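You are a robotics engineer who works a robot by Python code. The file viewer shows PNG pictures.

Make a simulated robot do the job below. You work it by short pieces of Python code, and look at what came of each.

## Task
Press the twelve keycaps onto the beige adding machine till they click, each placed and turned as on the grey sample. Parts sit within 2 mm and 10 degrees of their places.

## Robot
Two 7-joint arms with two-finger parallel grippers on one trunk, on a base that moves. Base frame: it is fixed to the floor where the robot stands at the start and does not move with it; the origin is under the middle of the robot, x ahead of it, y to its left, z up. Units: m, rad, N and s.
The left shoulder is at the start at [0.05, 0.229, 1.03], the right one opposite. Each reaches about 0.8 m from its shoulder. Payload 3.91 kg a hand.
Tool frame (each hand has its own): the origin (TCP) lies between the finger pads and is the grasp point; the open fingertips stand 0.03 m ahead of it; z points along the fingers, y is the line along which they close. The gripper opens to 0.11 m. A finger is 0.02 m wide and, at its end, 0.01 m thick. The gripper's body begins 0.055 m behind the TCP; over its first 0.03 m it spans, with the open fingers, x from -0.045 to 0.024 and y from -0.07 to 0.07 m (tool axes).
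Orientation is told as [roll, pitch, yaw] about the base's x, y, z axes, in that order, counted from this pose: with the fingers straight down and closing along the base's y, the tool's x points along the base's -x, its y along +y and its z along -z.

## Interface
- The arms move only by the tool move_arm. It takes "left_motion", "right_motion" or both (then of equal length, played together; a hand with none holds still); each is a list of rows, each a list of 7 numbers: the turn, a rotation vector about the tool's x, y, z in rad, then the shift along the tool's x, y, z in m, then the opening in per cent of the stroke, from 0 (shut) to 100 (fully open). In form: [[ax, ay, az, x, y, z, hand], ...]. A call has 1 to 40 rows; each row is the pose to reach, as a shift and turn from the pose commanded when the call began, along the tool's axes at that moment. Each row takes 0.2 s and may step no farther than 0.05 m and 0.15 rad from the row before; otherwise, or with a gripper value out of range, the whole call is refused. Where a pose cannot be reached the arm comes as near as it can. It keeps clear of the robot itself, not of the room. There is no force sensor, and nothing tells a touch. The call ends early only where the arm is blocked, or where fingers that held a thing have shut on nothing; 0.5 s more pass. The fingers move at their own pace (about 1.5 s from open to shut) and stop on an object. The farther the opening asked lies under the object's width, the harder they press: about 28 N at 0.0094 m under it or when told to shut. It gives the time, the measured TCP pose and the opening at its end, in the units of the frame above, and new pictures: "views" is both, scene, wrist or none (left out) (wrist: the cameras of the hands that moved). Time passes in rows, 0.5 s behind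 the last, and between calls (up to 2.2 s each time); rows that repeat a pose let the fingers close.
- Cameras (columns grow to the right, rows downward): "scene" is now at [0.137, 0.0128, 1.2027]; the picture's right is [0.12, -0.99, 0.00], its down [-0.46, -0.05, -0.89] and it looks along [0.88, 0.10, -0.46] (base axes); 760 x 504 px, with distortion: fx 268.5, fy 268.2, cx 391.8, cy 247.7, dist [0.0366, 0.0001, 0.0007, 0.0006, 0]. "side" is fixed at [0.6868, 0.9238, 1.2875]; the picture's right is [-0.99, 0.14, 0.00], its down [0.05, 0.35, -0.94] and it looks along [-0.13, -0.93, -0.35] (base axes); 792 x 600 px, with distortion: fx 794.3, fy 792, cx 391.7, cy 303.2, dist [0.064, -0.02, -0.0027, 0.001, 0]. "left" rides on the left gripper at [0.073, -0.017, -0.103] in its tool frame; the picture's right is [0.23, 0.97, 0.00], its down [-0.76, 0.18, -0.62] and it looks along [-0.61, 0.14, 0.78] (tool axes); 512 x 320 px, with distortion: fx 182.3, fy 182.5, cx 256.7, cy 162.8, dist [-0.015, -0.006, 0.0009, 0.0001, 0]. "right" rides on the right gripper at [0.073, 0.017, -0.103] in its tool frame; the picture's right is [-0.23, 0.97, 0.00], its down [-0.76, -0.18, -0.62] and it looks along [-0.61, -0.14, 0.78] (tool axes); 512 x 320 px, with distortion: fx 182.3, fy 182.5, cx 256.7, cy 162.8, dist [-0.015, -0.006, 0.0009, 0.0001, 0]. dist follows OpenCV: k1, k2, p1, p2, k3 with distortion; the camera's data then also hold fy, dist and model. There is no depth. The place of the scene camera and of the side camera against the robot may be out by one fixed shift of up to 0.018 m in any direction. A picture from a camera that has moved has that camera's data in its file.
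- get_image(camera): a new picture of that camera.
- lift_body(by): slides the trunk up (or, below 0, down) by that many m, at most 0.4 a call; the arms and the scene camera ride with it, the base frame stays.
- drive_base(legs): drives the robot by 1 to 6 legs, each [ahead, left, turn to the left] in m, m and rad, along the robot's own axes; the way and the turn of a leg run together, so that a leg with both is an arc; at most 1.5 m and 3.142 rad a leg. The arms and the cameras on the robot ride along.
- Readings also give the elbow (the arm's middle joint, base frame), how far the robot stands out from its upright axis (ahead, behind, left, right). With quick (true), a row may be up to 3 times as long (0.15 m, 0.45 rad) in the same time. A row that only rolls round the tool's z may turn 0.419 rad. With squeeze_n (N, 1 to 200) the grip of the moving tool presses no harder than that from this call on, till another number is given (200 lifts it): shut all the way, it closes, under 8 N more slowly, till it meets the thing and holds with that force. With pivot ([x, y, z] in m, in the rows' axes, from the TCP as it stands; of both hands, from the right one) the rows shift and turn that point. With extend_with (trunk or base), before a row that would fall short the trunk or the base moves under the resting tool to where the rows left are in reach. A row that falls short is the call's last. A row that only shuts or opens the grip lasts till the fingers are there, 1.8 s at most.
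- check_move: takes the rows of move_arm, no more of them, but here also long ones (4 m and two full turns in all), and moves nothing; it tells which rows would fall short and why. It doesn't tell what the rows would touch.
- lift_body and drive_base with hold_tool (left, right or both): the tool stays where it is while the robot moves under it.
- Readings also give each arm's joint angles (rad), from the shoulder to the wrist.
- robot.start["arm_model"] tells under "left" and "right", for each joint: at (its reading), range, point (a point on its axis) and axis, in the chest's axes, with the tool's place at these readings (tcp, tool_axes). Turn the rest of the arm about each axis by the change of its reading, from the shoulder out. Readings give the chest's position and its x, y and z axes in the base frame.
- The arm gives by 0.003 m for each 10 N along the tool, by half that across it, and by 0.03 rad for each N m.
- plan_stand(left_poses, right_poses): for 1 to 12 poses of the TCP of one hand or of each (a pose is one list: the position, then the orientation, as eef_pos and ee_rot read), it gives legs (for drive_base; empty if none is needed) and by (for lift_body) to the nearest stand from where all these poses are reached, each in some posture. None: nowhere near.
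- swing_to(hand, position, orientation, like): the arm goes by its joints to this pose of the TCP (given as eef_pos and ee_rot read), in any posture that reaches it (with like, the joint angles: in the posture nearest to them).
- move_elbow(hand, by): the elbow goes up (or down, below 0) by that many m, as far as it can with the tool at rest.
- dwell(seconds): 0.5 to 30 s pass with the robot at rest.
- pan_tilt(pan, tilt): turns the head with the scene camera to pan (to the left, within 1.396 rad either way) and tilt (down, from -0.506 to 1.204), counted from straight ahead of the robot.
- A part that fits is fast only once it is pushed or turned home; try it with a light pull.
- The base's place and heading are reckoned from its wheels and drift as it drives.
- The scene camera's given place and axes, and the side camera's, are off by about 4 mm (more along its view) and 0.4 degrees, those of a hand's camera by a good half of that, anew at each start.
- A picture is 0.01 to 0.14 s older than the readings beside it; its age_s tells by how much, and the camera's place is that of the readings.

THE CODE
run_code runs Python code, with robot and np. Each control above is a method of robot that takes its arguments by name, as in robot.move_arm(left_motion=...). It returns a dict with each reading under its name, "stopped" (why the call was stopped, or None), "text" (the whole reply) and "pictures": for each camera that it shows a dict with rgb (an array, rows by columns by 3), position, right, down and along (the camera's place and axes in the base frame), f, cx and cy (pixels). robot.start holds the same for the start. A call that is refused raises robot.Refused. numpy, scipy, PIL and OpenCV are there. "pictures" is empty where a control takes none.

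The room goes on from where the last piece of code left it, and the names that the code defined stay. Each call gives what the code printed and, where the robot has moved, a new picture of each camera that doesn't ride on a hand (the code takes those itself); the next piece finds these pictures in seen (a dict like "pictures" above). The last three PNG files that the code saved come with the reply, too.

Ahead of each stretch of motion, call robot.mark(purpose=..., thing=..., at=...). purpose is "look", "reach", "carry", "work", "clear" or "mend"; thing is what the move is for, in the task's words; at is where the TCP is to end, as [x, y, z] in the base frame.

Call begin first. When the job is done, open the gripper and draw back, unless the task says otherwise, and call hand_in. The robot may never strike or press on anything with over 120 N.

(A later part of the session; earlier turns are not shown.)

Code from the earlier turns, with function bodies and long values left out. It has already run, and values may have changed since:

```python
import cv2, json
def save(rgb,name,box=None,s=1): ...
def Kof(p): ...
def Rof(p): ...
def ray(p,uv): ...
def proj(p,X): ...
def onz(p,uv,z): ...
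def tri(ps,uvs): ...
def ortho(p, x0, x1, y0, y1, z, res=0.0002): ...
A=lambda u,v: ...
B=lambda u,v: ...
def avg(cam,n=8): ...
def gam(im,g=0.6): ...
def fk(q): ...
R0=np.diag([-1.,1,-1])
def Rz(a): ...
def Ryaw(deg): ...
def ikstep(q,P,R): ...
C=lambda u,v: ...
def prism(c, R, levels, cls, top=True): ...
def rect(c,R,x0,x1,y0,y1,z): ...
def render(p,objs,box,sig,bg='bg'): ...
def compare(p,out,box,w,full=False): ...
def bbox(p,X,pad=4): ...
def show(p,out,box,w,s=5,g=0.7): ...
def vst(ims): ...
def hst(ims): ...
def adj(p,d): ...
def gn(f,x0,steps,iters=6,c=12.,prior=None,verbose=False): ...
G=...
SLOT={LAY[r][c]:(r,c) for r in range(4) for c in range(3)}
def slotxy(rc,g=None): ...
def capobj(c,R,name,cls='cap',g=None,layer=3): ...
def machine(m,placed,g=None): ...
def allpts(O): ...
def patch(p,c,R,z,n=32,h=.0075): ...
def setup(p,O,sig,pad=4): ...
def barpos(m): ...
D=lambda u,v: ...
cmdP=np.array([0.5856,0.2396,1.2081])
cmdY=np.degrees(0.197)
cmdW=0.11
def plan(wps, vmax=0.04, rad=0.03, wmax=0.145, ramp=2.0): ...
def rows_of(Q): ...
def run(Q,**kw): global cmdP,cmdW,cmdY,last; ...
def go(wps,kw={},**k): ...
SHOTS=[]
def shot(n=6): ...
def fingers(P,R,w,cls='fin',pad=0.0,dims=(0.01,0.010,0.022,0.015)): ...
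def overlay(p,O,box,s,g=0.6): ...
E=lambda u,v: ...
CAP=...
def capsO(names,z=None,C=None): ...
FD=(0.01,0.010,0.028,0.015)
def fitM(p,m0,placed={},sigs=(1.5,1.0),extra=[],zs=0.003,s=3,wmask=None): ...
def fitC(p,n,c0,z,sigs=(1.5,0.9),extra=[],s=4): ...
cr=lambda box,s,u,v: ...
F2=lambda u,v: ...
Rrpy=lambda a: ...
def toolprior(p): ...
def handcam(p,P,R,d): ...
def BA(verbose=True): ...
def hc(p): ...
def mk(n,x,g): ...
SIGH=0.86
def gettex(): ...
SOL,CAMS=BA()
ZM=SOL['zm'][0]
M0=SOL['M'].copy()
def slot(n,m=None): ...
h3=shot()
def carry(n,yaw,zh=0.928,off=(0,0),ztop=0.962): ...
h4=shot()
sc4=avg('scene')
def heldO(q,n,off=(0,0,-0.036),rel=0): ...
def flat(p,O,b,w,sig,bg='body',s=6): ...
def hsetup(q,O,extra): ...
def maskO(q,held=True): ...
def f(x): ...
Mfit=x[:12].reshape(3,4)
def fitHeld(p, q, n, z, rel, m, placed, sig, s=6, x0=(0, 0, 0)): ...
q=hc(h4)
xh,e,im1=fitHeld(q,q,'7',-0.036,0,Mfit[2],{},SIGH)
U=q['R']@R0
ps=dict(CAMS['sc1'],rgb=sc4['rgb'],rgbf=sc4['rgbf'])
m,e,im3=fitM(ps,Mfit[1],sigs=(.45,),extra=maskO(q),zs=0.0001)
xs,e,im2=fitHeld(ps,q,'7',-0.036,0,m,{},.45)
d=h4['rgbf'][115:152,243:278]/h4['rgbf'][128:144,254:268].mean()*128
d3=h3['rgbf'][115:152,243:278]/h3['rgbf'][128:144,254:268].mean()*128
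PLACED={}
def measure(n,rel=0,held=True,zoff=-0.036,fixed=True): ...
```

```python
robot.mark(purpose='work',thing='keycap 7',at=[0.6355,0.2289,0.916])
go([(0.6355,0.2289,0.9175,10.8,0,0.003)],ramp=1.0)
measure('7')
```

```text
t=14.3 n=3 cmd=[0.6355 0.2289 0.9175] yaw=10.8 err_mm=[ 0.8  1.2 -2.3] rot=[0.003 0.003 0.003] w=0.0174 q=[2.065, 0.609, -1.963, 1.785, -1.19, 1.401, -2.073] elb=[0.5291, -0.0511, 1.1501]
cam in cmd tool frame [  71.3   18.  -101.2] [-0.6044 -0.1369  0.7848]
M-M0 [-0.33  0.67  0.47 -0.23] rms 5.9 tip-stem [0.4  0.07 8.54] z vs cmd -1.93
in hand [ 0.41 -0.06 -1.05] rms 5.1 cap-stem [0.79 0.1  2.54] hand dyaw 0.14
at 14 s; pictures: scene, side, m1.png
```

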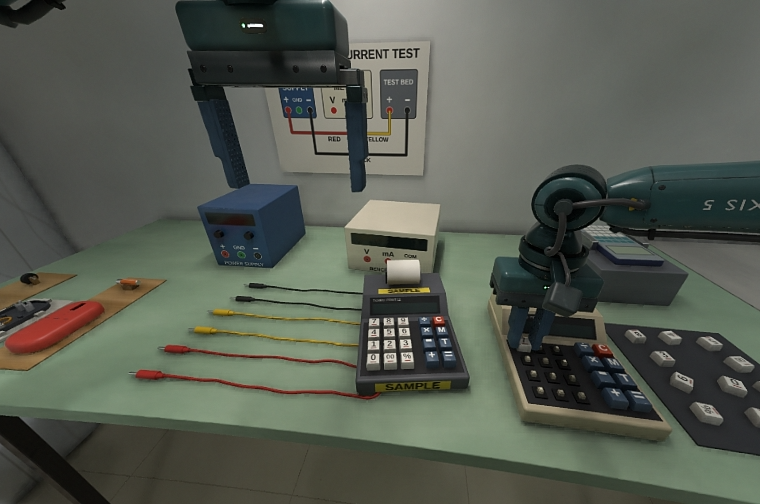

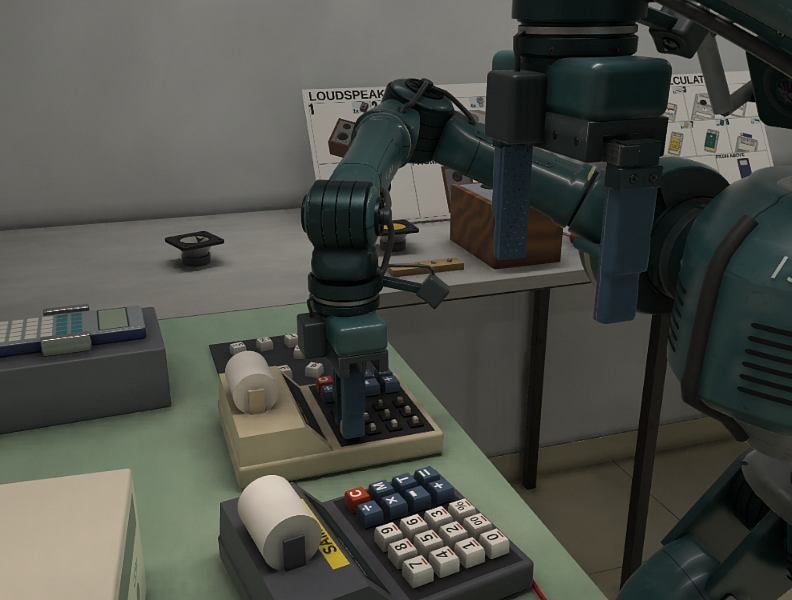

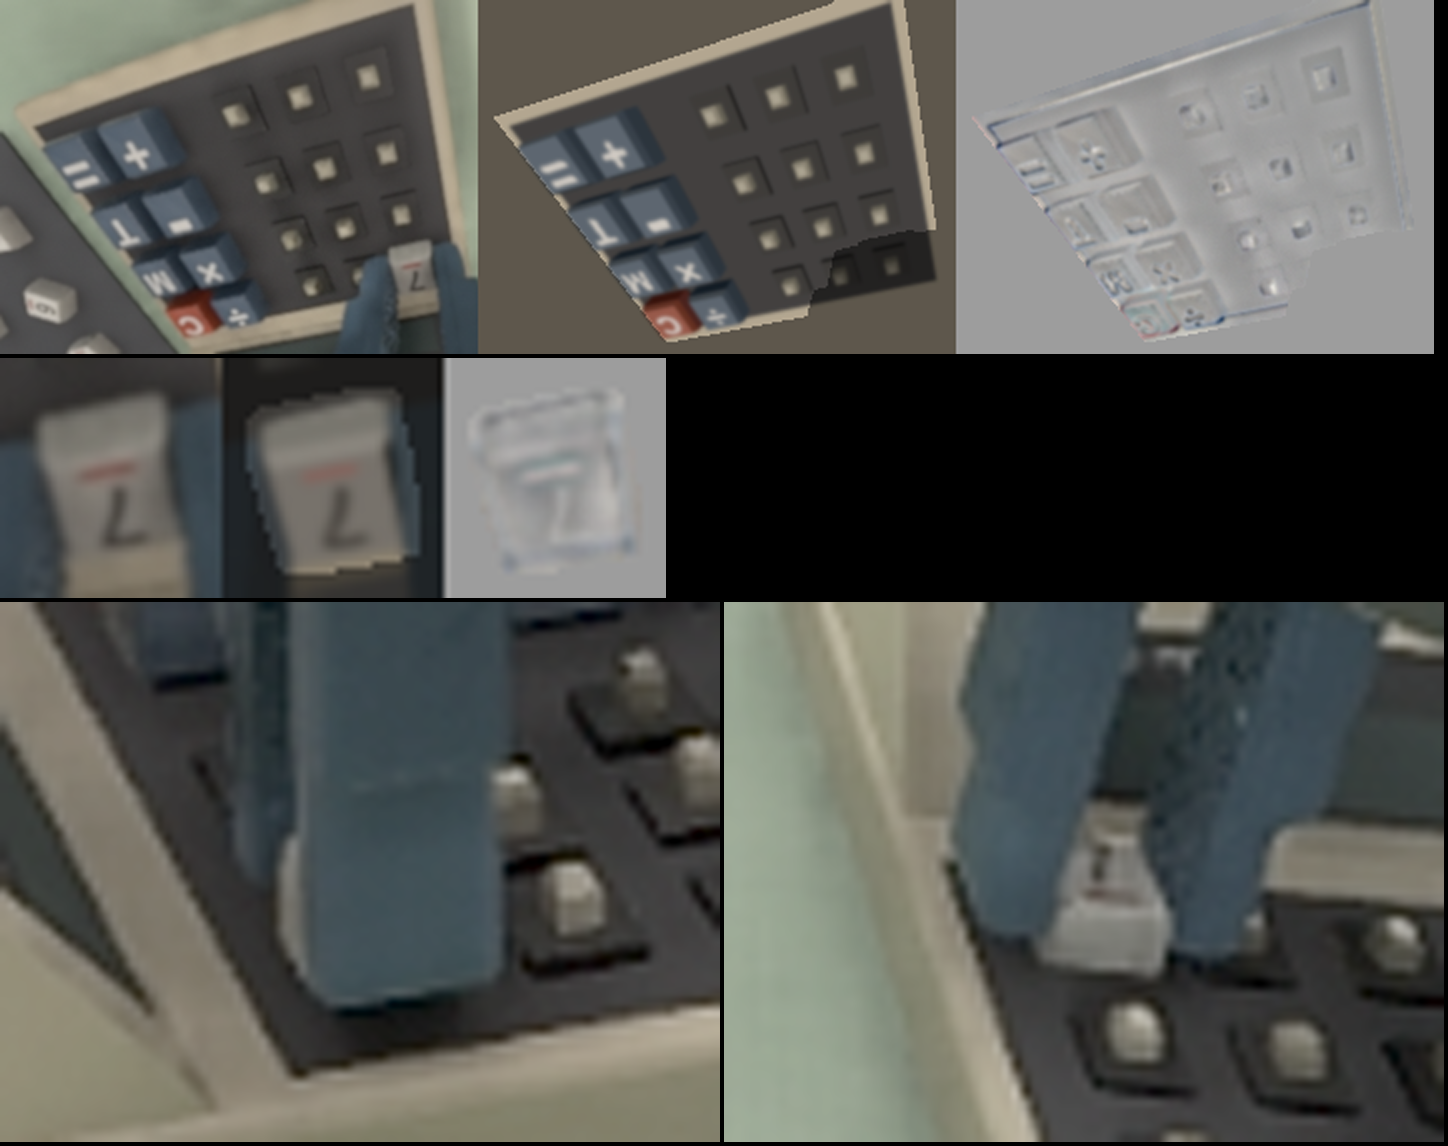

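```python
MY=10.8
def wrap(a): return (a+180)%360-180
def clear_mat(n,yaw,others,w=0.026):
    R=Rz(np.radians(yaw))[:2,:2];g=np.array([[a,s*(w/2+b)] for a in np.linspace(-.01,.01,9) for b in (0,.005,.01) for s in(1,-1)])@R.T+CAP[n][:2];best=1
    for o in others:
        l=np.abs((g-CAP[o][:2])@Rz(np.radians(CAP[o][2]))[:2,:2])-0.009;best=min(best,np.linalg.norm(np.maximum(l,0),axis=1).min())
    return best
OPT={}
for n in CAP:
    OPT[n]=[]
    for k in range(4):
        for m in(-1,0,1):
            d=wrap(CAP[n][2]-MY)+360*m;pl=MY-90*k;pk=pl+d
            if abs(d)<=180 and -275<=pk<=(23 if CAP[n][1]>-0.03 else 15): OPT[n].append((k,pk,pl,{o for o in CAP if o!=n and clear_mat(n,pk,[o])<0.004}))
INV={v:k for k,v in SLOT.items()}
beam=[(0,frozenset(['7']),MY,0,[])]
for step in range(11):
    nb={}
    for c,done,y,sh,path in beam:
        for n in CAP:
            if n in done: continue
            r,cc=SLOT[n]
            for k,pk,pl,blk in OPT[n]:
                if blk-done: continue
                s=any(INV.get(a) in done for a in ([(r,cc-1),(r,cc+1)] if k%2==0 else [(r-1,cc),(r+1,cc)]))
                if sh+s>2 or (s and step<8): continue
                c2=c+abs(pk-y)+max(0,abs(pk-y)-60)+(25 if k>=2 else 0);key=(done|{n},pl,sh+s)
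                if key not in nb or nb[key][0]>c2: nb[key]=(c2,done|{n},pl,sh+s,path+[(n,k,round(pk,1),pl,s)])
    beam=sorted(nb.values(),key=lambda a:a[0])
for b in beam[:2]: print(b[0]);[print('  ',a) for a in b[4]]
PLAN=beam[0][4]
print('box top',tri([CAMS['sc1'],CAMS['sd1']],[(685,276),(155,306)]),tri([CAMS['sc1'],CAMS['sd1']],[(662,259),(141,306)]))
print('roll top',tri([CAMS['sc1'],CAMS['sd1']],[(527,274),(255,371)]),'hood edge',tri([CAMS['sc1'],CAMS['sd1']],[(504,308),(306,425)]))
```

```text
252.8045369530089
   ('%', 1, np.float64(4.5), -79.2, False)
   ('00', 1, np.float64(-67.9), -79.2, False)
   ('4', 2, np.float64(-65.9), -169.2, False)
   ('6', 3, np.float64(-207.5), -259.2, False)
   ('5', 1, np.float64(-246.7), -79.2, False)
   ('0', 1, np.float64(-102.3), -79.2, False)
   ('1', 0, np.float64(-69.8), 10.8, False)
   ('3', 0, np.float64(17.5), 10.8, False)
   ('9', 2, np.float64(3.1), -169.2, False)
   ('8', 0, np.float64(-160.6), 10.8, True)
   ('2', 2, np.float64(-4.8), -169.2, True)
314.31138150659683
   ('%', 1, np.float64(4.5), -79.2, False)
   ('6', 1, np.float64(-27.5), -79.2, False)
   ('1', 0, np.float64(-69.8), 10.8, False)
   ('3', 0, np.float64(17.5), 10.8, False)
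   ('0', 0, np.float64(-12.3), 10.8, False)
   ('9', 2, np.float64(3.1), -169.2, False)
   ('2', 3, np.float64(-94.8), -259.2, False)
   ('8', 1, np.float64(-250.6), -79.2, False)
   ('00', 1, np.float64(-67.9), -79.2, True)
   ('4', 2, np.float64(-65.9), -169.2, False)
   ('5', 0, np.float64(-156.7), 10.8, True)
box top (array([ 0.8549, -0.0425,  0.9225]), [0.0036059989120712076, 0.0036059989120709487]) (array([ 0.8661, -0.0076,  0.9405]), [0.0004407044655189974, 0.00044070446551913294])
roll top (array([0.725 , 0.2261, 0.9522]), [0.0014232218803971316, 0.0014232218803971932]) hood edge (array([0.6803, 0.2559, 0.9079]), [0.0005174812438003926, 0.0005174812438002222])
at 14 s; pictures: none, as the robot has not moved
```

```python
OFFM=np.array([0.0001,-0.0007]);ZG=0.8881
def release(n,z):
    robot.mark(purpose='clear',thing='keycap '+n,at=[float(cmdP[0]),float(cmdP[1]),z])
    a=[cmdP[0],cmdP[1],z,np.radians(cmdY)]
    r=run(np.array([a+[0.0215],a+[0.0215]]));assert r['right_gripper_width']>0.0195
    PLACED[n]=0.0
def reach(n,yaw,zg=None,ztop=0.957):
    zg=zg or ZG;t=np.array(CAP[n][:2])+OFFM;robot.mark(purpose='reach',thing='keycap '+n,at=[float(t[0]),float(t[1]),zg])
    go([(cmdP[0],cmdP[1],max(0.936,cmdP[2]+.005),cmdY,max(cmdW,0.008),0.02),(cmdP[0],cmdP[1]-0.015,ztop,cmdY+(yaw-cmdY)*.1,0.026),(t[0],t[1]+0.012,ztop-0.005,cmdY+(yaw-cmdY)*.85,0.026),(t[0],t[1],zg+0.02,yaw,0.026,0.025),(t[0],t[1],zg,yaw,0.026,0.012)],rad=0.04)
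    p=shot();q=hc(p);U=q['R']@R0
    x,e,im=fitC(q,n,CAP[n],ZM,(1.3,SIGH),extra=fingers(q['P'],q['R'],p['w'],'mask',0.0,FD));tip=q['P']+U@[0,0,-.03]
    d=U.T@(np.r_[x[:2],tip[2]]-tip);dy=wrap(x[2]-cmdY);dy=(dy+45)%90-45
    print('cap',n,'seen',x,'rms',round(e,1),'in tool(mm)',(d*1000).round(2),'dyaw',round(dy,1),'tip z',tip[2].round(4))
    left=[o for o in CAP if o not in PLACED and o!=n]
    save(vst([overlay(q,capsO(left),(165,30,360,200),4),im]),'p.png');return U@d,dy
def grip(n,dxy=(0,0),dyaw=0):
    a=[cmdP[0]+dxy[0],cmdP[1]+dxy[1],cmdP[2],np.radians(cmdY+dyaw)]
    r=run(np.array(([a+[0.026]] if np.any(dxy) or dyaw else [])+[a+[0.0]]));assert 0.0155<r['right_gripper_width']<0.0185
release('7',0.916)
reach('%',4.5)
sd5=adj(avg('side'),SOL['sd1']);save(overlay(sd5,[capobj(slot('7',Mfit[0])+[0,0,G['seat']],Rz(M0[3]),'7')],(310,375,410,450),9),'b.png')
```

```text
t=15.1 n=2 cmd=[0.6355 0.2289 0.916 ] yaw=10.8 err_mm=[ 0.9  1.6 -0.5] rot=[ 0.004 -0.001 -0.002] w=0.0212 q=[2.065, 0.609, -1.963, 1.787, -1.194, 1.4, -2.065] elb=[0.5291, -0.0511, 1.1501]
t=17.8 n=12 cmd=[0.6217 0.0269 0.8881] yaw=4.5 err_mm=[-0.2  1.  -0.1] rot=[ 0.004 -0.001  0.002] w=0.0253 q=[2.18, 1.239, -2.119, 2.007, -1.386, 1.518, -2.316] elb=[0.4216, -0.1989, 1.0913]
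cam in cmd tool frame [  72.7   18.3 -102.4] [-0.6095 -0.1382  0.7806]
cap % seen [ 0.6217  0.0284 93.9956] rms 6.4 in tool(mm) [-0.11  0.48 -0.  ] dyaw -0.5 tip z 0.8579
at 18 s; pictures: scene, side, p.png, b.png
```

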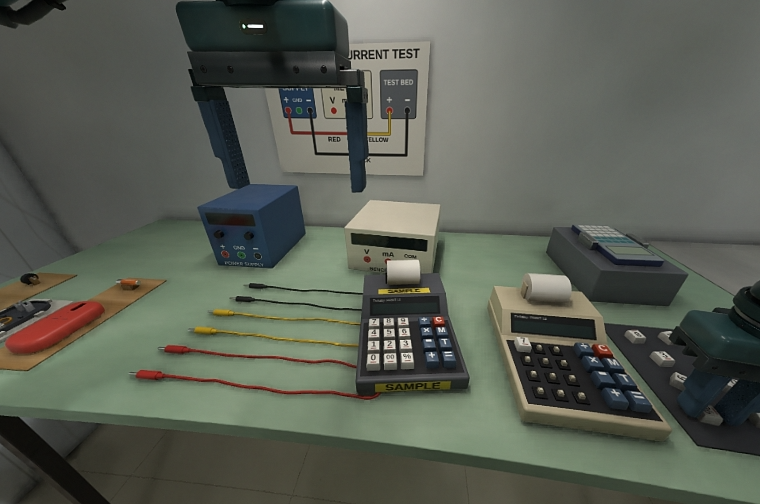

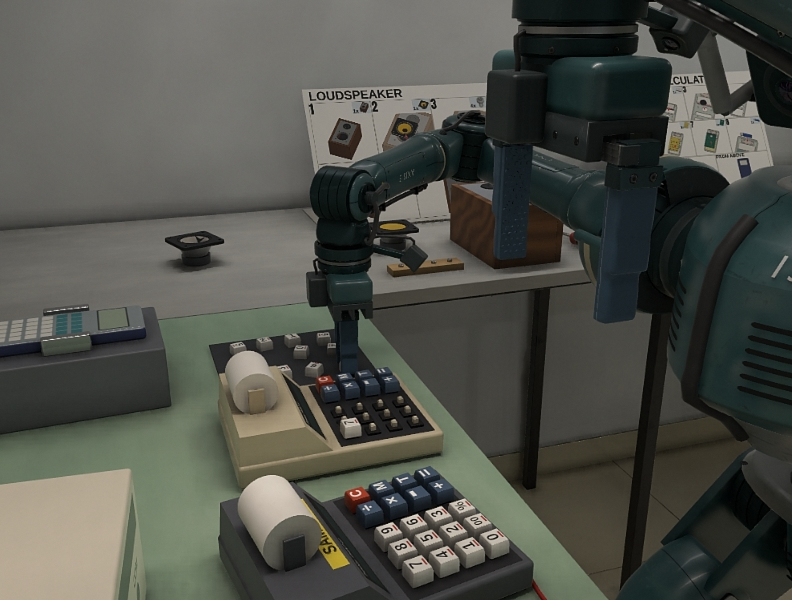

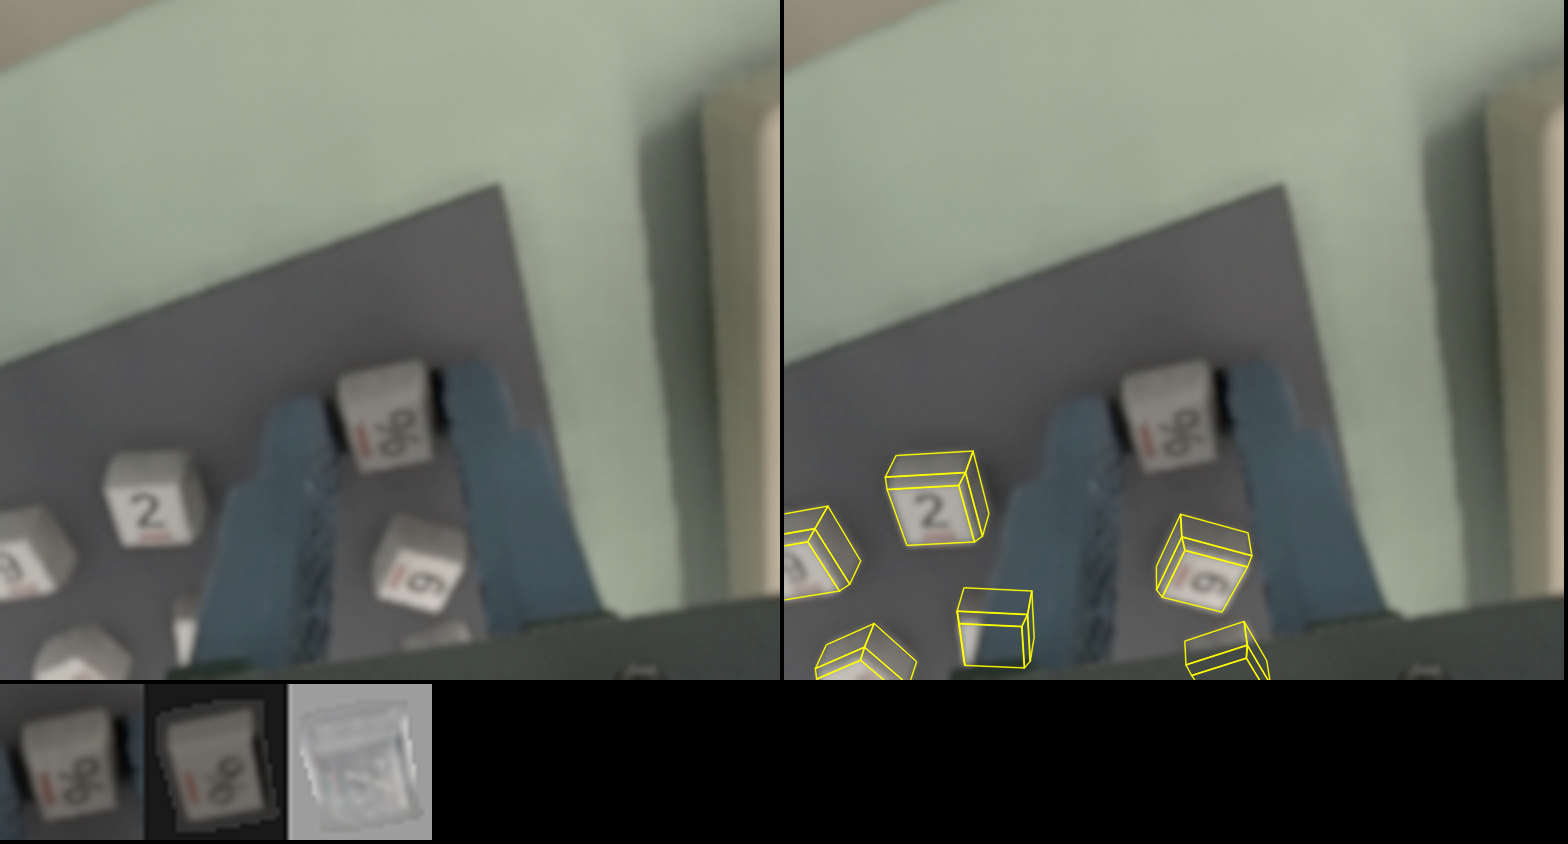

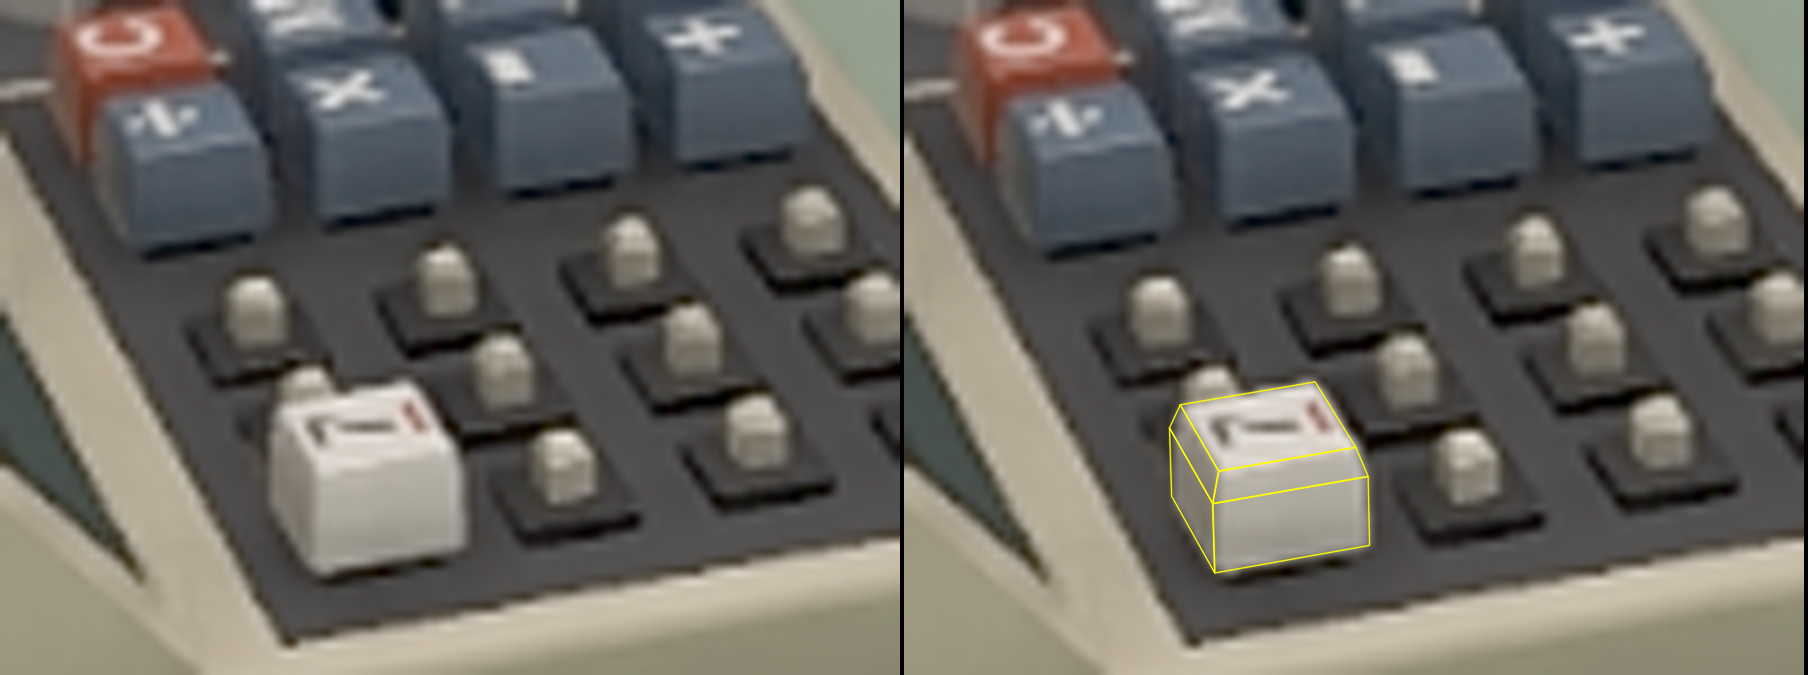

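```python
grip('%');carry('%',-79.2,0.928,(-0.0003,-0.0006),ztop=0.955);measure('%',90)
```

```text
t=18.4 n=1 cmd=[0.6217 0.0269 0.8881] yaw=4.5 err_mm=[-0.2  1.  -0.1] rot=[ 0.004 -0.001  0.002] w=0.0171 q=[2.178, 1.239, -2.119, 2.007, -1.386, 1.518, -2.316] elb=[0.4216, -0.1989, 1.0913]
t=21.6 n=14 cmd=[0.5766 0.1704 0.928 ] yaw=-79.2 err_mm=[-0.8  2.1 -1. ] rot=[-0.002  0.    -0.001] w=0.0171 q=[2.285, 0.806, -2.103, 2.091, -1.143, 1.365, -0.454] elb=[0.4817, -0.1072, 1.1735]
cam in cmd tool frame [  74.9   17.6 -103.5] [-0.6045 -0.1446  0.7833]
M-M0 [-0.5  -0.55  0.5   1.68] rms 5.9 tip-stem [-0.27  1.34 20.29] z vs cmd -0.68
in hand [-0.12 -0.12  0.41] rms 8.8 cap-stem [-0.43  1.44 14.29] hand dyaw -0.26
at 22 s; pictures: scene, side, m0.png
```

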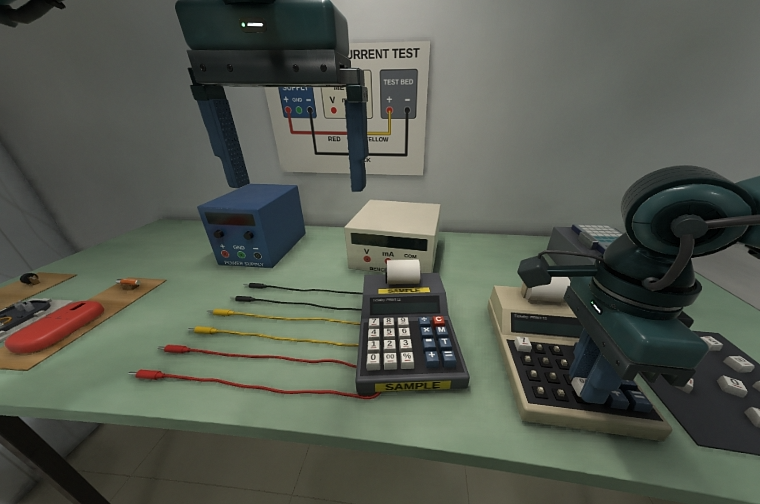

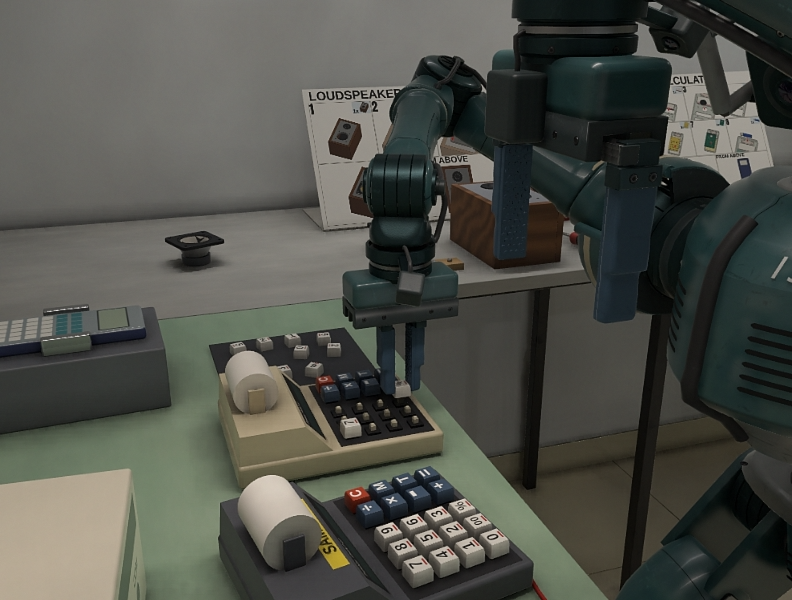

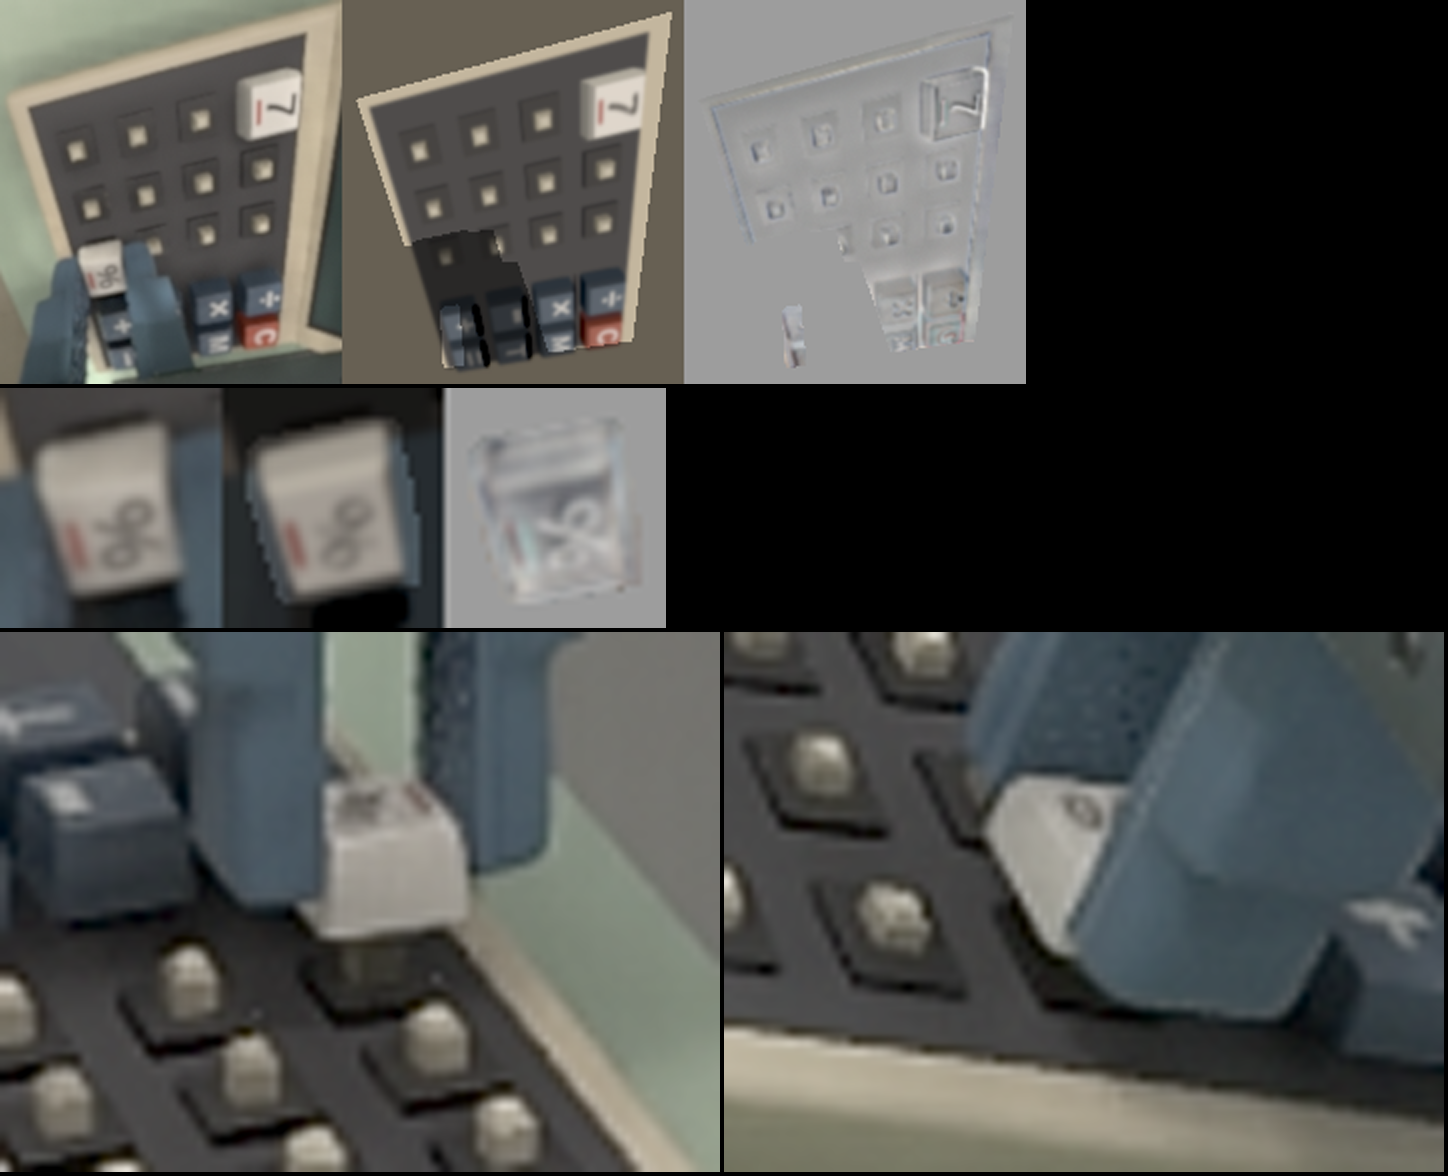

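```python
def seat(n,d,rel):
    f=np.array([np.cos(np.radians(cmdY)),np.sin(np.radians(cmdY))]);assert np.linalg.norm(d[:2])<0.003
    x,y=cmdP[:2]-d[:2]+0.00015*f;Y=np.radians(cmdY);z0=cmdP[2]
    robot.mark(purpose='work',thing='keycap '+n,at=[float(x),float(y),0.916])
    run(np.array([[x,y,z,Y,0] for z in (z0-0.0012,0.925,0.9225,0.9198,0.917,0.9142,0.912,0.9115,0.9145,0.9177)]))
    measure(n,rel);t=SHOTS[-1]['tip'][2];print('HOLDS' if t<0.0094 else 'CHECK',t);return t<0.0094
seat('%',np.array([-0.00043,0.00144]),90)
```

```text
t=23.8 n=10 cmd=[0.577  0.1688 0.9177] yaw=-79.2 err_mm=[-0.8  1.4 -1.5] rot=[-0.002  0.002 -0.001] w=0.0171 q=[2.262, 0.815, -2.114, 2.1, -1.169, 1.347, -0.45] elb=[0.4821, -0.1105, 1.1635]
cam in cmd tool frame [  74.9   16.9 -102. ] [-0.6025 -0.1443  0.785 ]
M-M0 [-0.37 -0.72  0.74  1.97] rms 5.9 tip-stem [-0.25 -0.21  9.03] z vs cmd -1.64
in hand [-0.27  0.05  0.33] rms 8.3 cap-stem [-0.28  0.09  3.03] hand dyaw -0.17
HOLDS 0.009031943053111724
at 24 s; pictures: scene, side, m1.png
```

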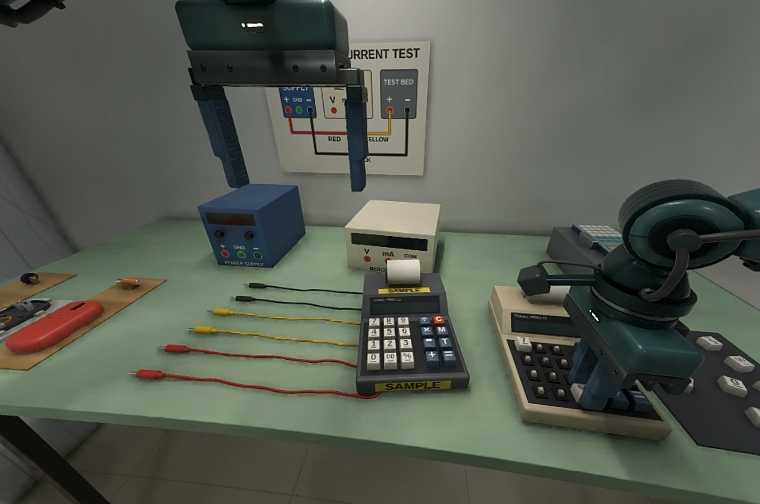

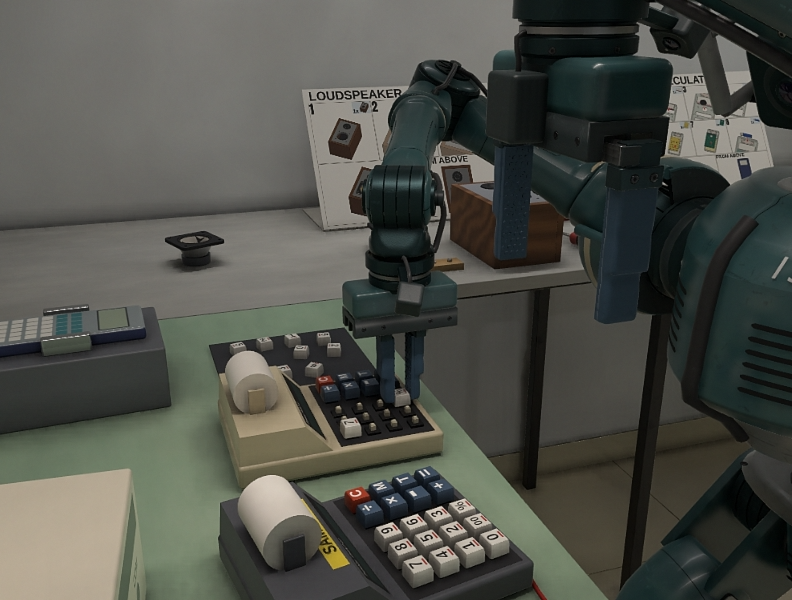

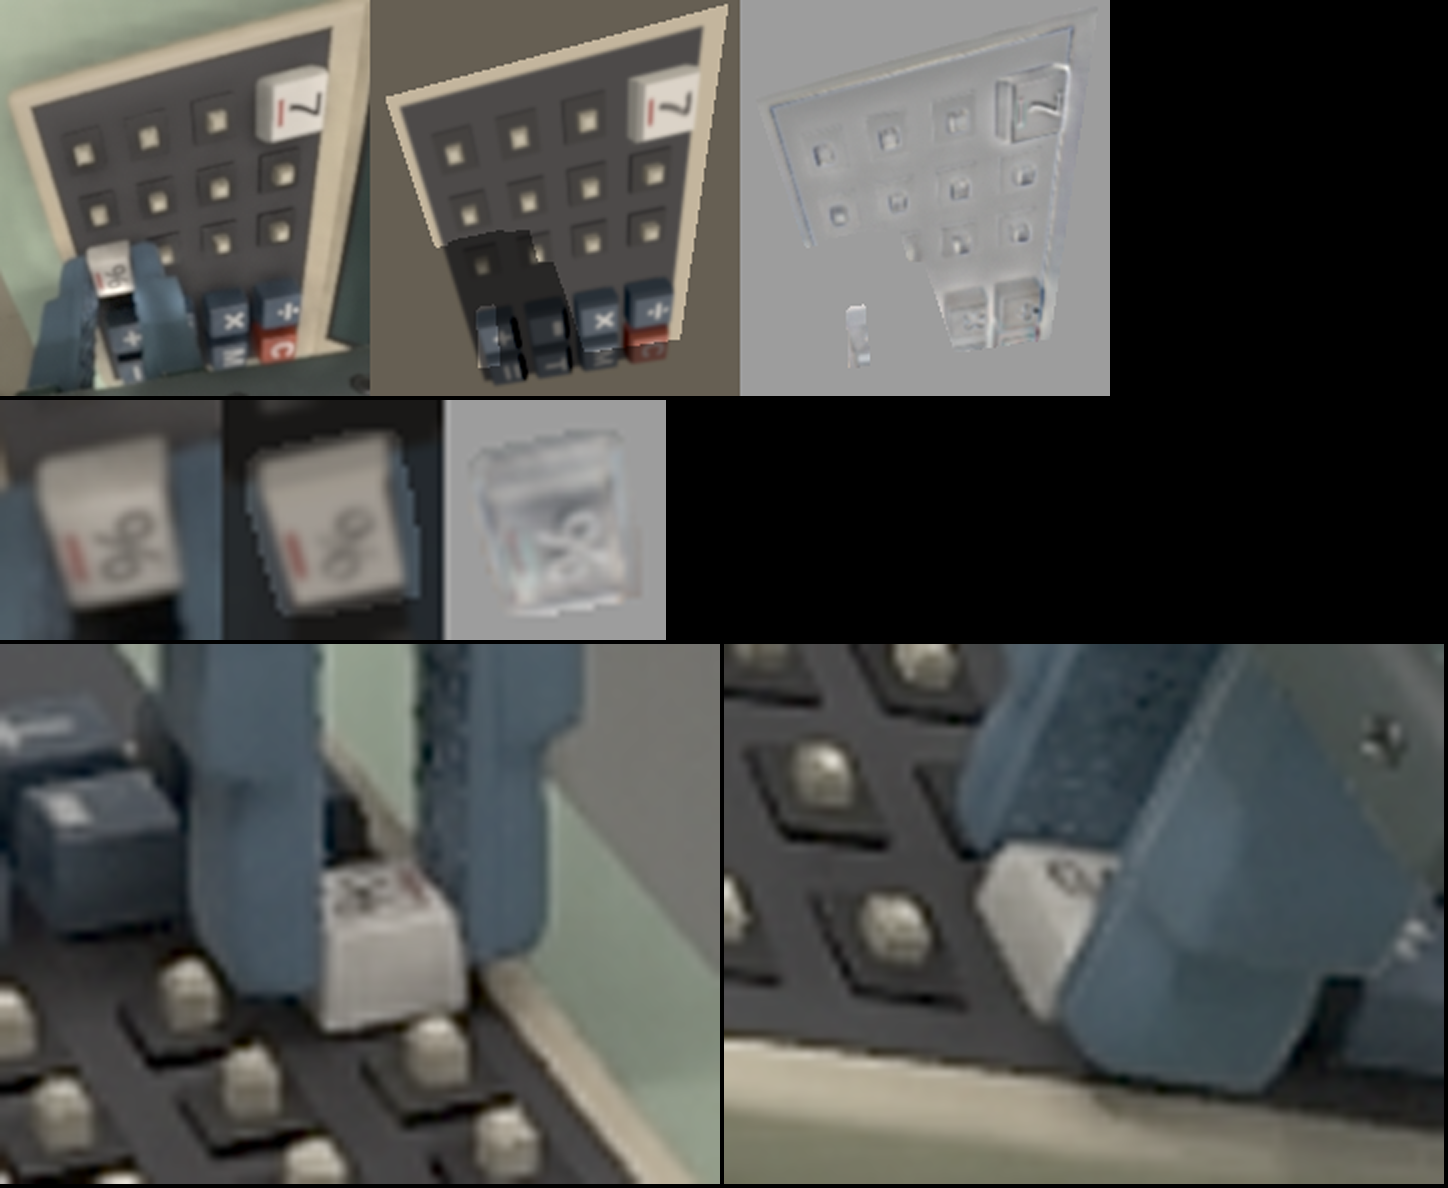

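```python
def heights(names=None):
    p=adj(avg('side',4),SOL['sd1']);m=Mfit[0];R=Rz(m[3]);out={};ims=[]
    for n in (names or PLACED):
        def mk(x): return [capobj(slot(n,m)+R@[x[0],0,G['seat']+x[1]],R,n)]+[capobj(slot(o,m)+[0,0,G['seat']+PLACED[o]],R,o,'oth') for o in PLACED if o!=n]
        x=np.array([0,PLACED.get(n,0)]);b=bbox(p,allpts(mk(x)[:1]),3);o_=render(p,mk(x),b,.45)
        w=cv2.dilate((o_['captop']>0.5).astype(np.float32),np.ones((3,3)))
        for sig in(1.0,.45): x,e=gn(lambda x:compare(p,render(p,mk(x),b,sig),b,w),x,[1e-4,1e-4])
        out[n]=tuple(float(a) for a in (x*1000).round(2))
    print('side camera (ahead, up) mm from the seat:',out);save(gam(p['rgb'],.8),'s.png',(305,360,445,460),7);return out
release('%',0.9166);OFFM=np.array([0.0005,-0.0014])
reach('00',-67.9);heights()
```

```text
t=24.4 n=2 cmd=[0.577  0.1688 0.9166] yaw=-79.2 err_mm=[-0.8  1.5  0.3] rot=[-0.002  0.002 -0.001] w=0.0209 q=[2.26, 0.817, -2.112, 2.098, -1.168, 1.349, -0.454] elb=[0.482, -0.1079, 1.1648]
t=27.7 n=14 cmd=[ 0.7253 -0.0613  0.8881] yaw=-67.9 err_mm=[0.3 2.6 0.2] rot=[-0.006  0.003 -0.007] w=0.0262 q=[2.086, 1.129, -2.138, 1.466, -1.347, 1.504, -1.487] elb=[0.4491, -0.1761, 1.0914]
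cam in cmd tool frame [  74.7   18.9 -102.1] [-0.6049 -0.1472  0.7826]
cap 00 seen [ 0.7291 -0.0688 27.1589] rms 2.0 in tool(mm) [9.88 0.19 0.02] dyaw 5.1 tip z 0.8578
side camera (ahead, up) mm from the seat: {'7': (-0.07, 0.07), '%': (-0.37, 0.15)}
at 28 s; pictures: scene, side, p.png, s.png
```

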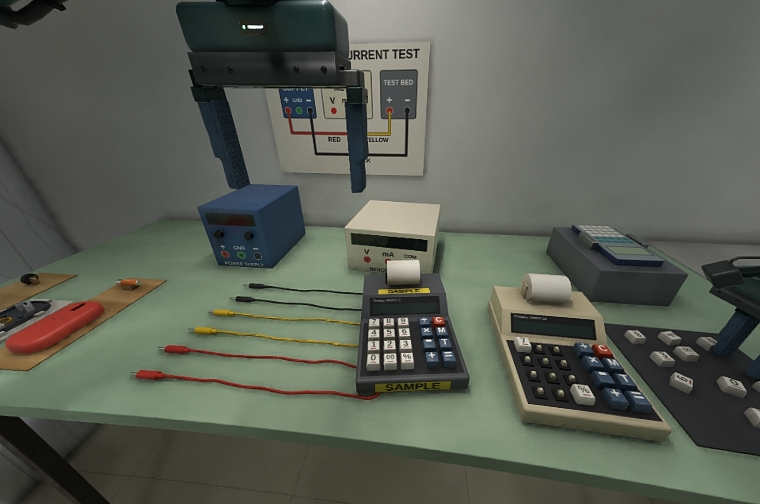

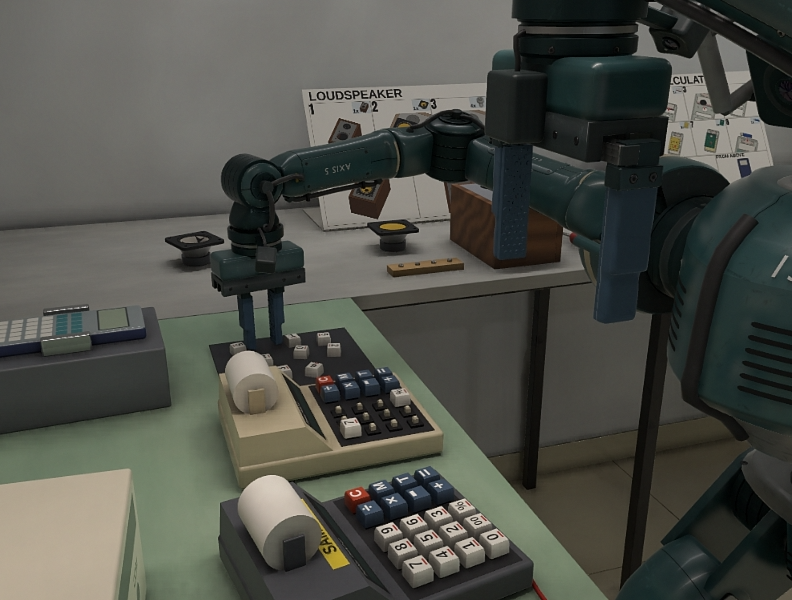

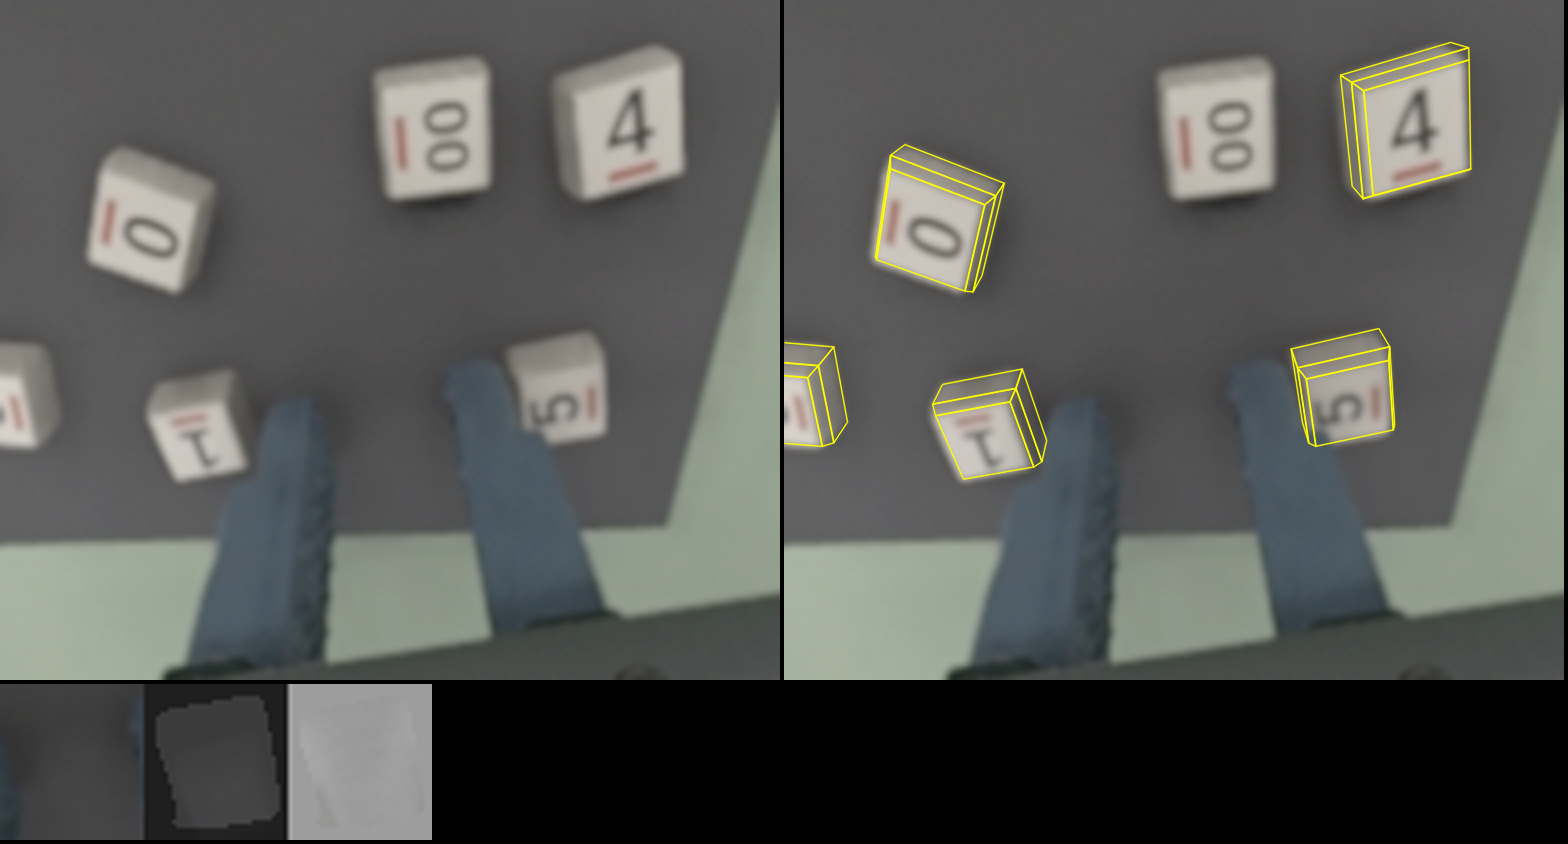

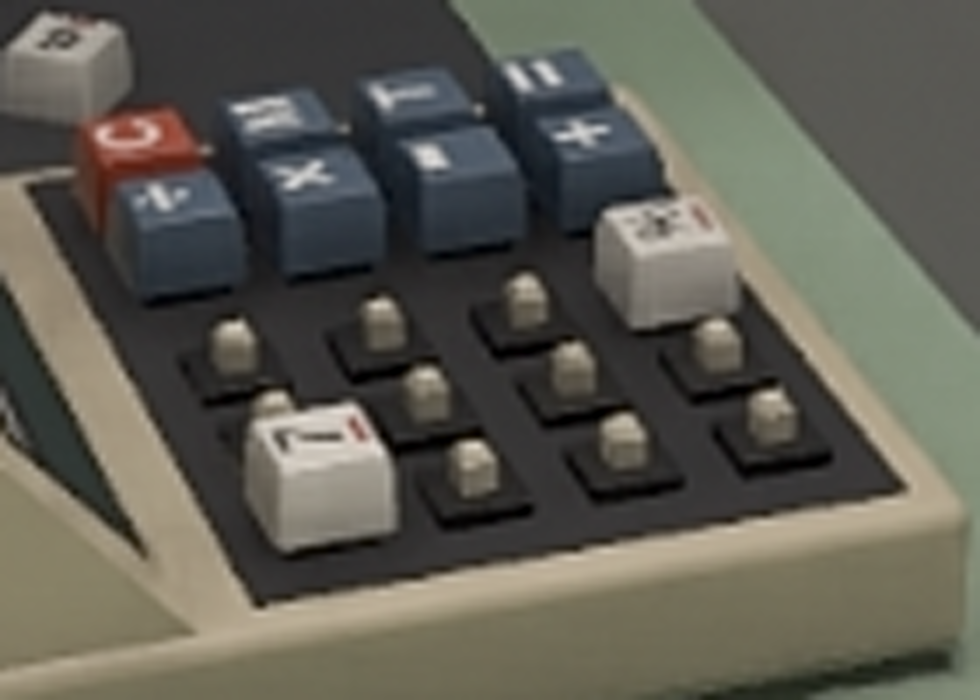

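```python
pa=SHOTS[-1];pb=shot();q=hc(pb)
c=onz(q,[cr((165,30),4,437,140)],ZM+0.012)[0];CAP['00']=[c[0],c[1],15]
ims=[]
for n in ['00','4','0','1','5']:
    for qq in (hc(pa),q):
        x,e,im=fitC(qq,n,CAP[n],ZM,(1.3,SIGH),extra=fingers(q['P'],q['R'],pb['w'],'mask',0.001,FD));print(n,x,round(e,1),'was',np.array(CAP[n]))
    ims.append(im)
    if n=='00': x00=x
s6=adj(avg('side'),SOL['sd1'])
save(vst([overlay(q,capsO([n for n in CAP if n not in PLACED]),(0,0,470,230),2),hst(ims[:3])]),'a.png')
save(vst([overlay(SHOTS[-3]['side'],[],(205,320,365,390),5),overlay(s6,capsO([n for n in CAP if n not in PLACED]),(205,320,365,390),5)]),'b.png')
```

```text
cam in cmd tool frame [  74.7   18.9 -102.1] [-0.6049 -0.1472  0.7826]
00 [ 0.7237 -0.0048 15.6772] 7.2 was [ 0.7237 -0.005  15.    ]
00 [ 0.7237 -0.0048 15.6762] 7.3 was [ 0.7237 -0.005  15.    ]
4 [  0.7537   0.0007 114.7286] 5.0 was [  0.7542   0.0012 114.1487]
4 [  0.7536   0.0007 114.7228] 5.1 was [  0.7542   0.0012 114.1487]
0 [  0.6768  -0.0269 -12.5356] 5.2 was [  0.6773  -0.0264 -12.3415]
0 [  0.6768  -0.0269 -12.5371] 5.2 was [  0.6773  -0.0264 -12.3415]
1 [  0.6866  -0.0677 -70.2824] 5.7 was [  0.6873  -0.0671 -69.7776]
1 [  0.6866  -0.0677 -70.2986] 5.8 was [  0.6873  -0.0671 -69.7776]
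5 [   0.7582   -0.0482 -157.7072] 5.6 was [   0.7589   -0.0473 -156.7417]
5 [   0.7582   -0.0482 -157.6979] 5.7 was [   0.7589   -0.0473 -156.7417]
at 28 s; pictures: a.png, b.png
```

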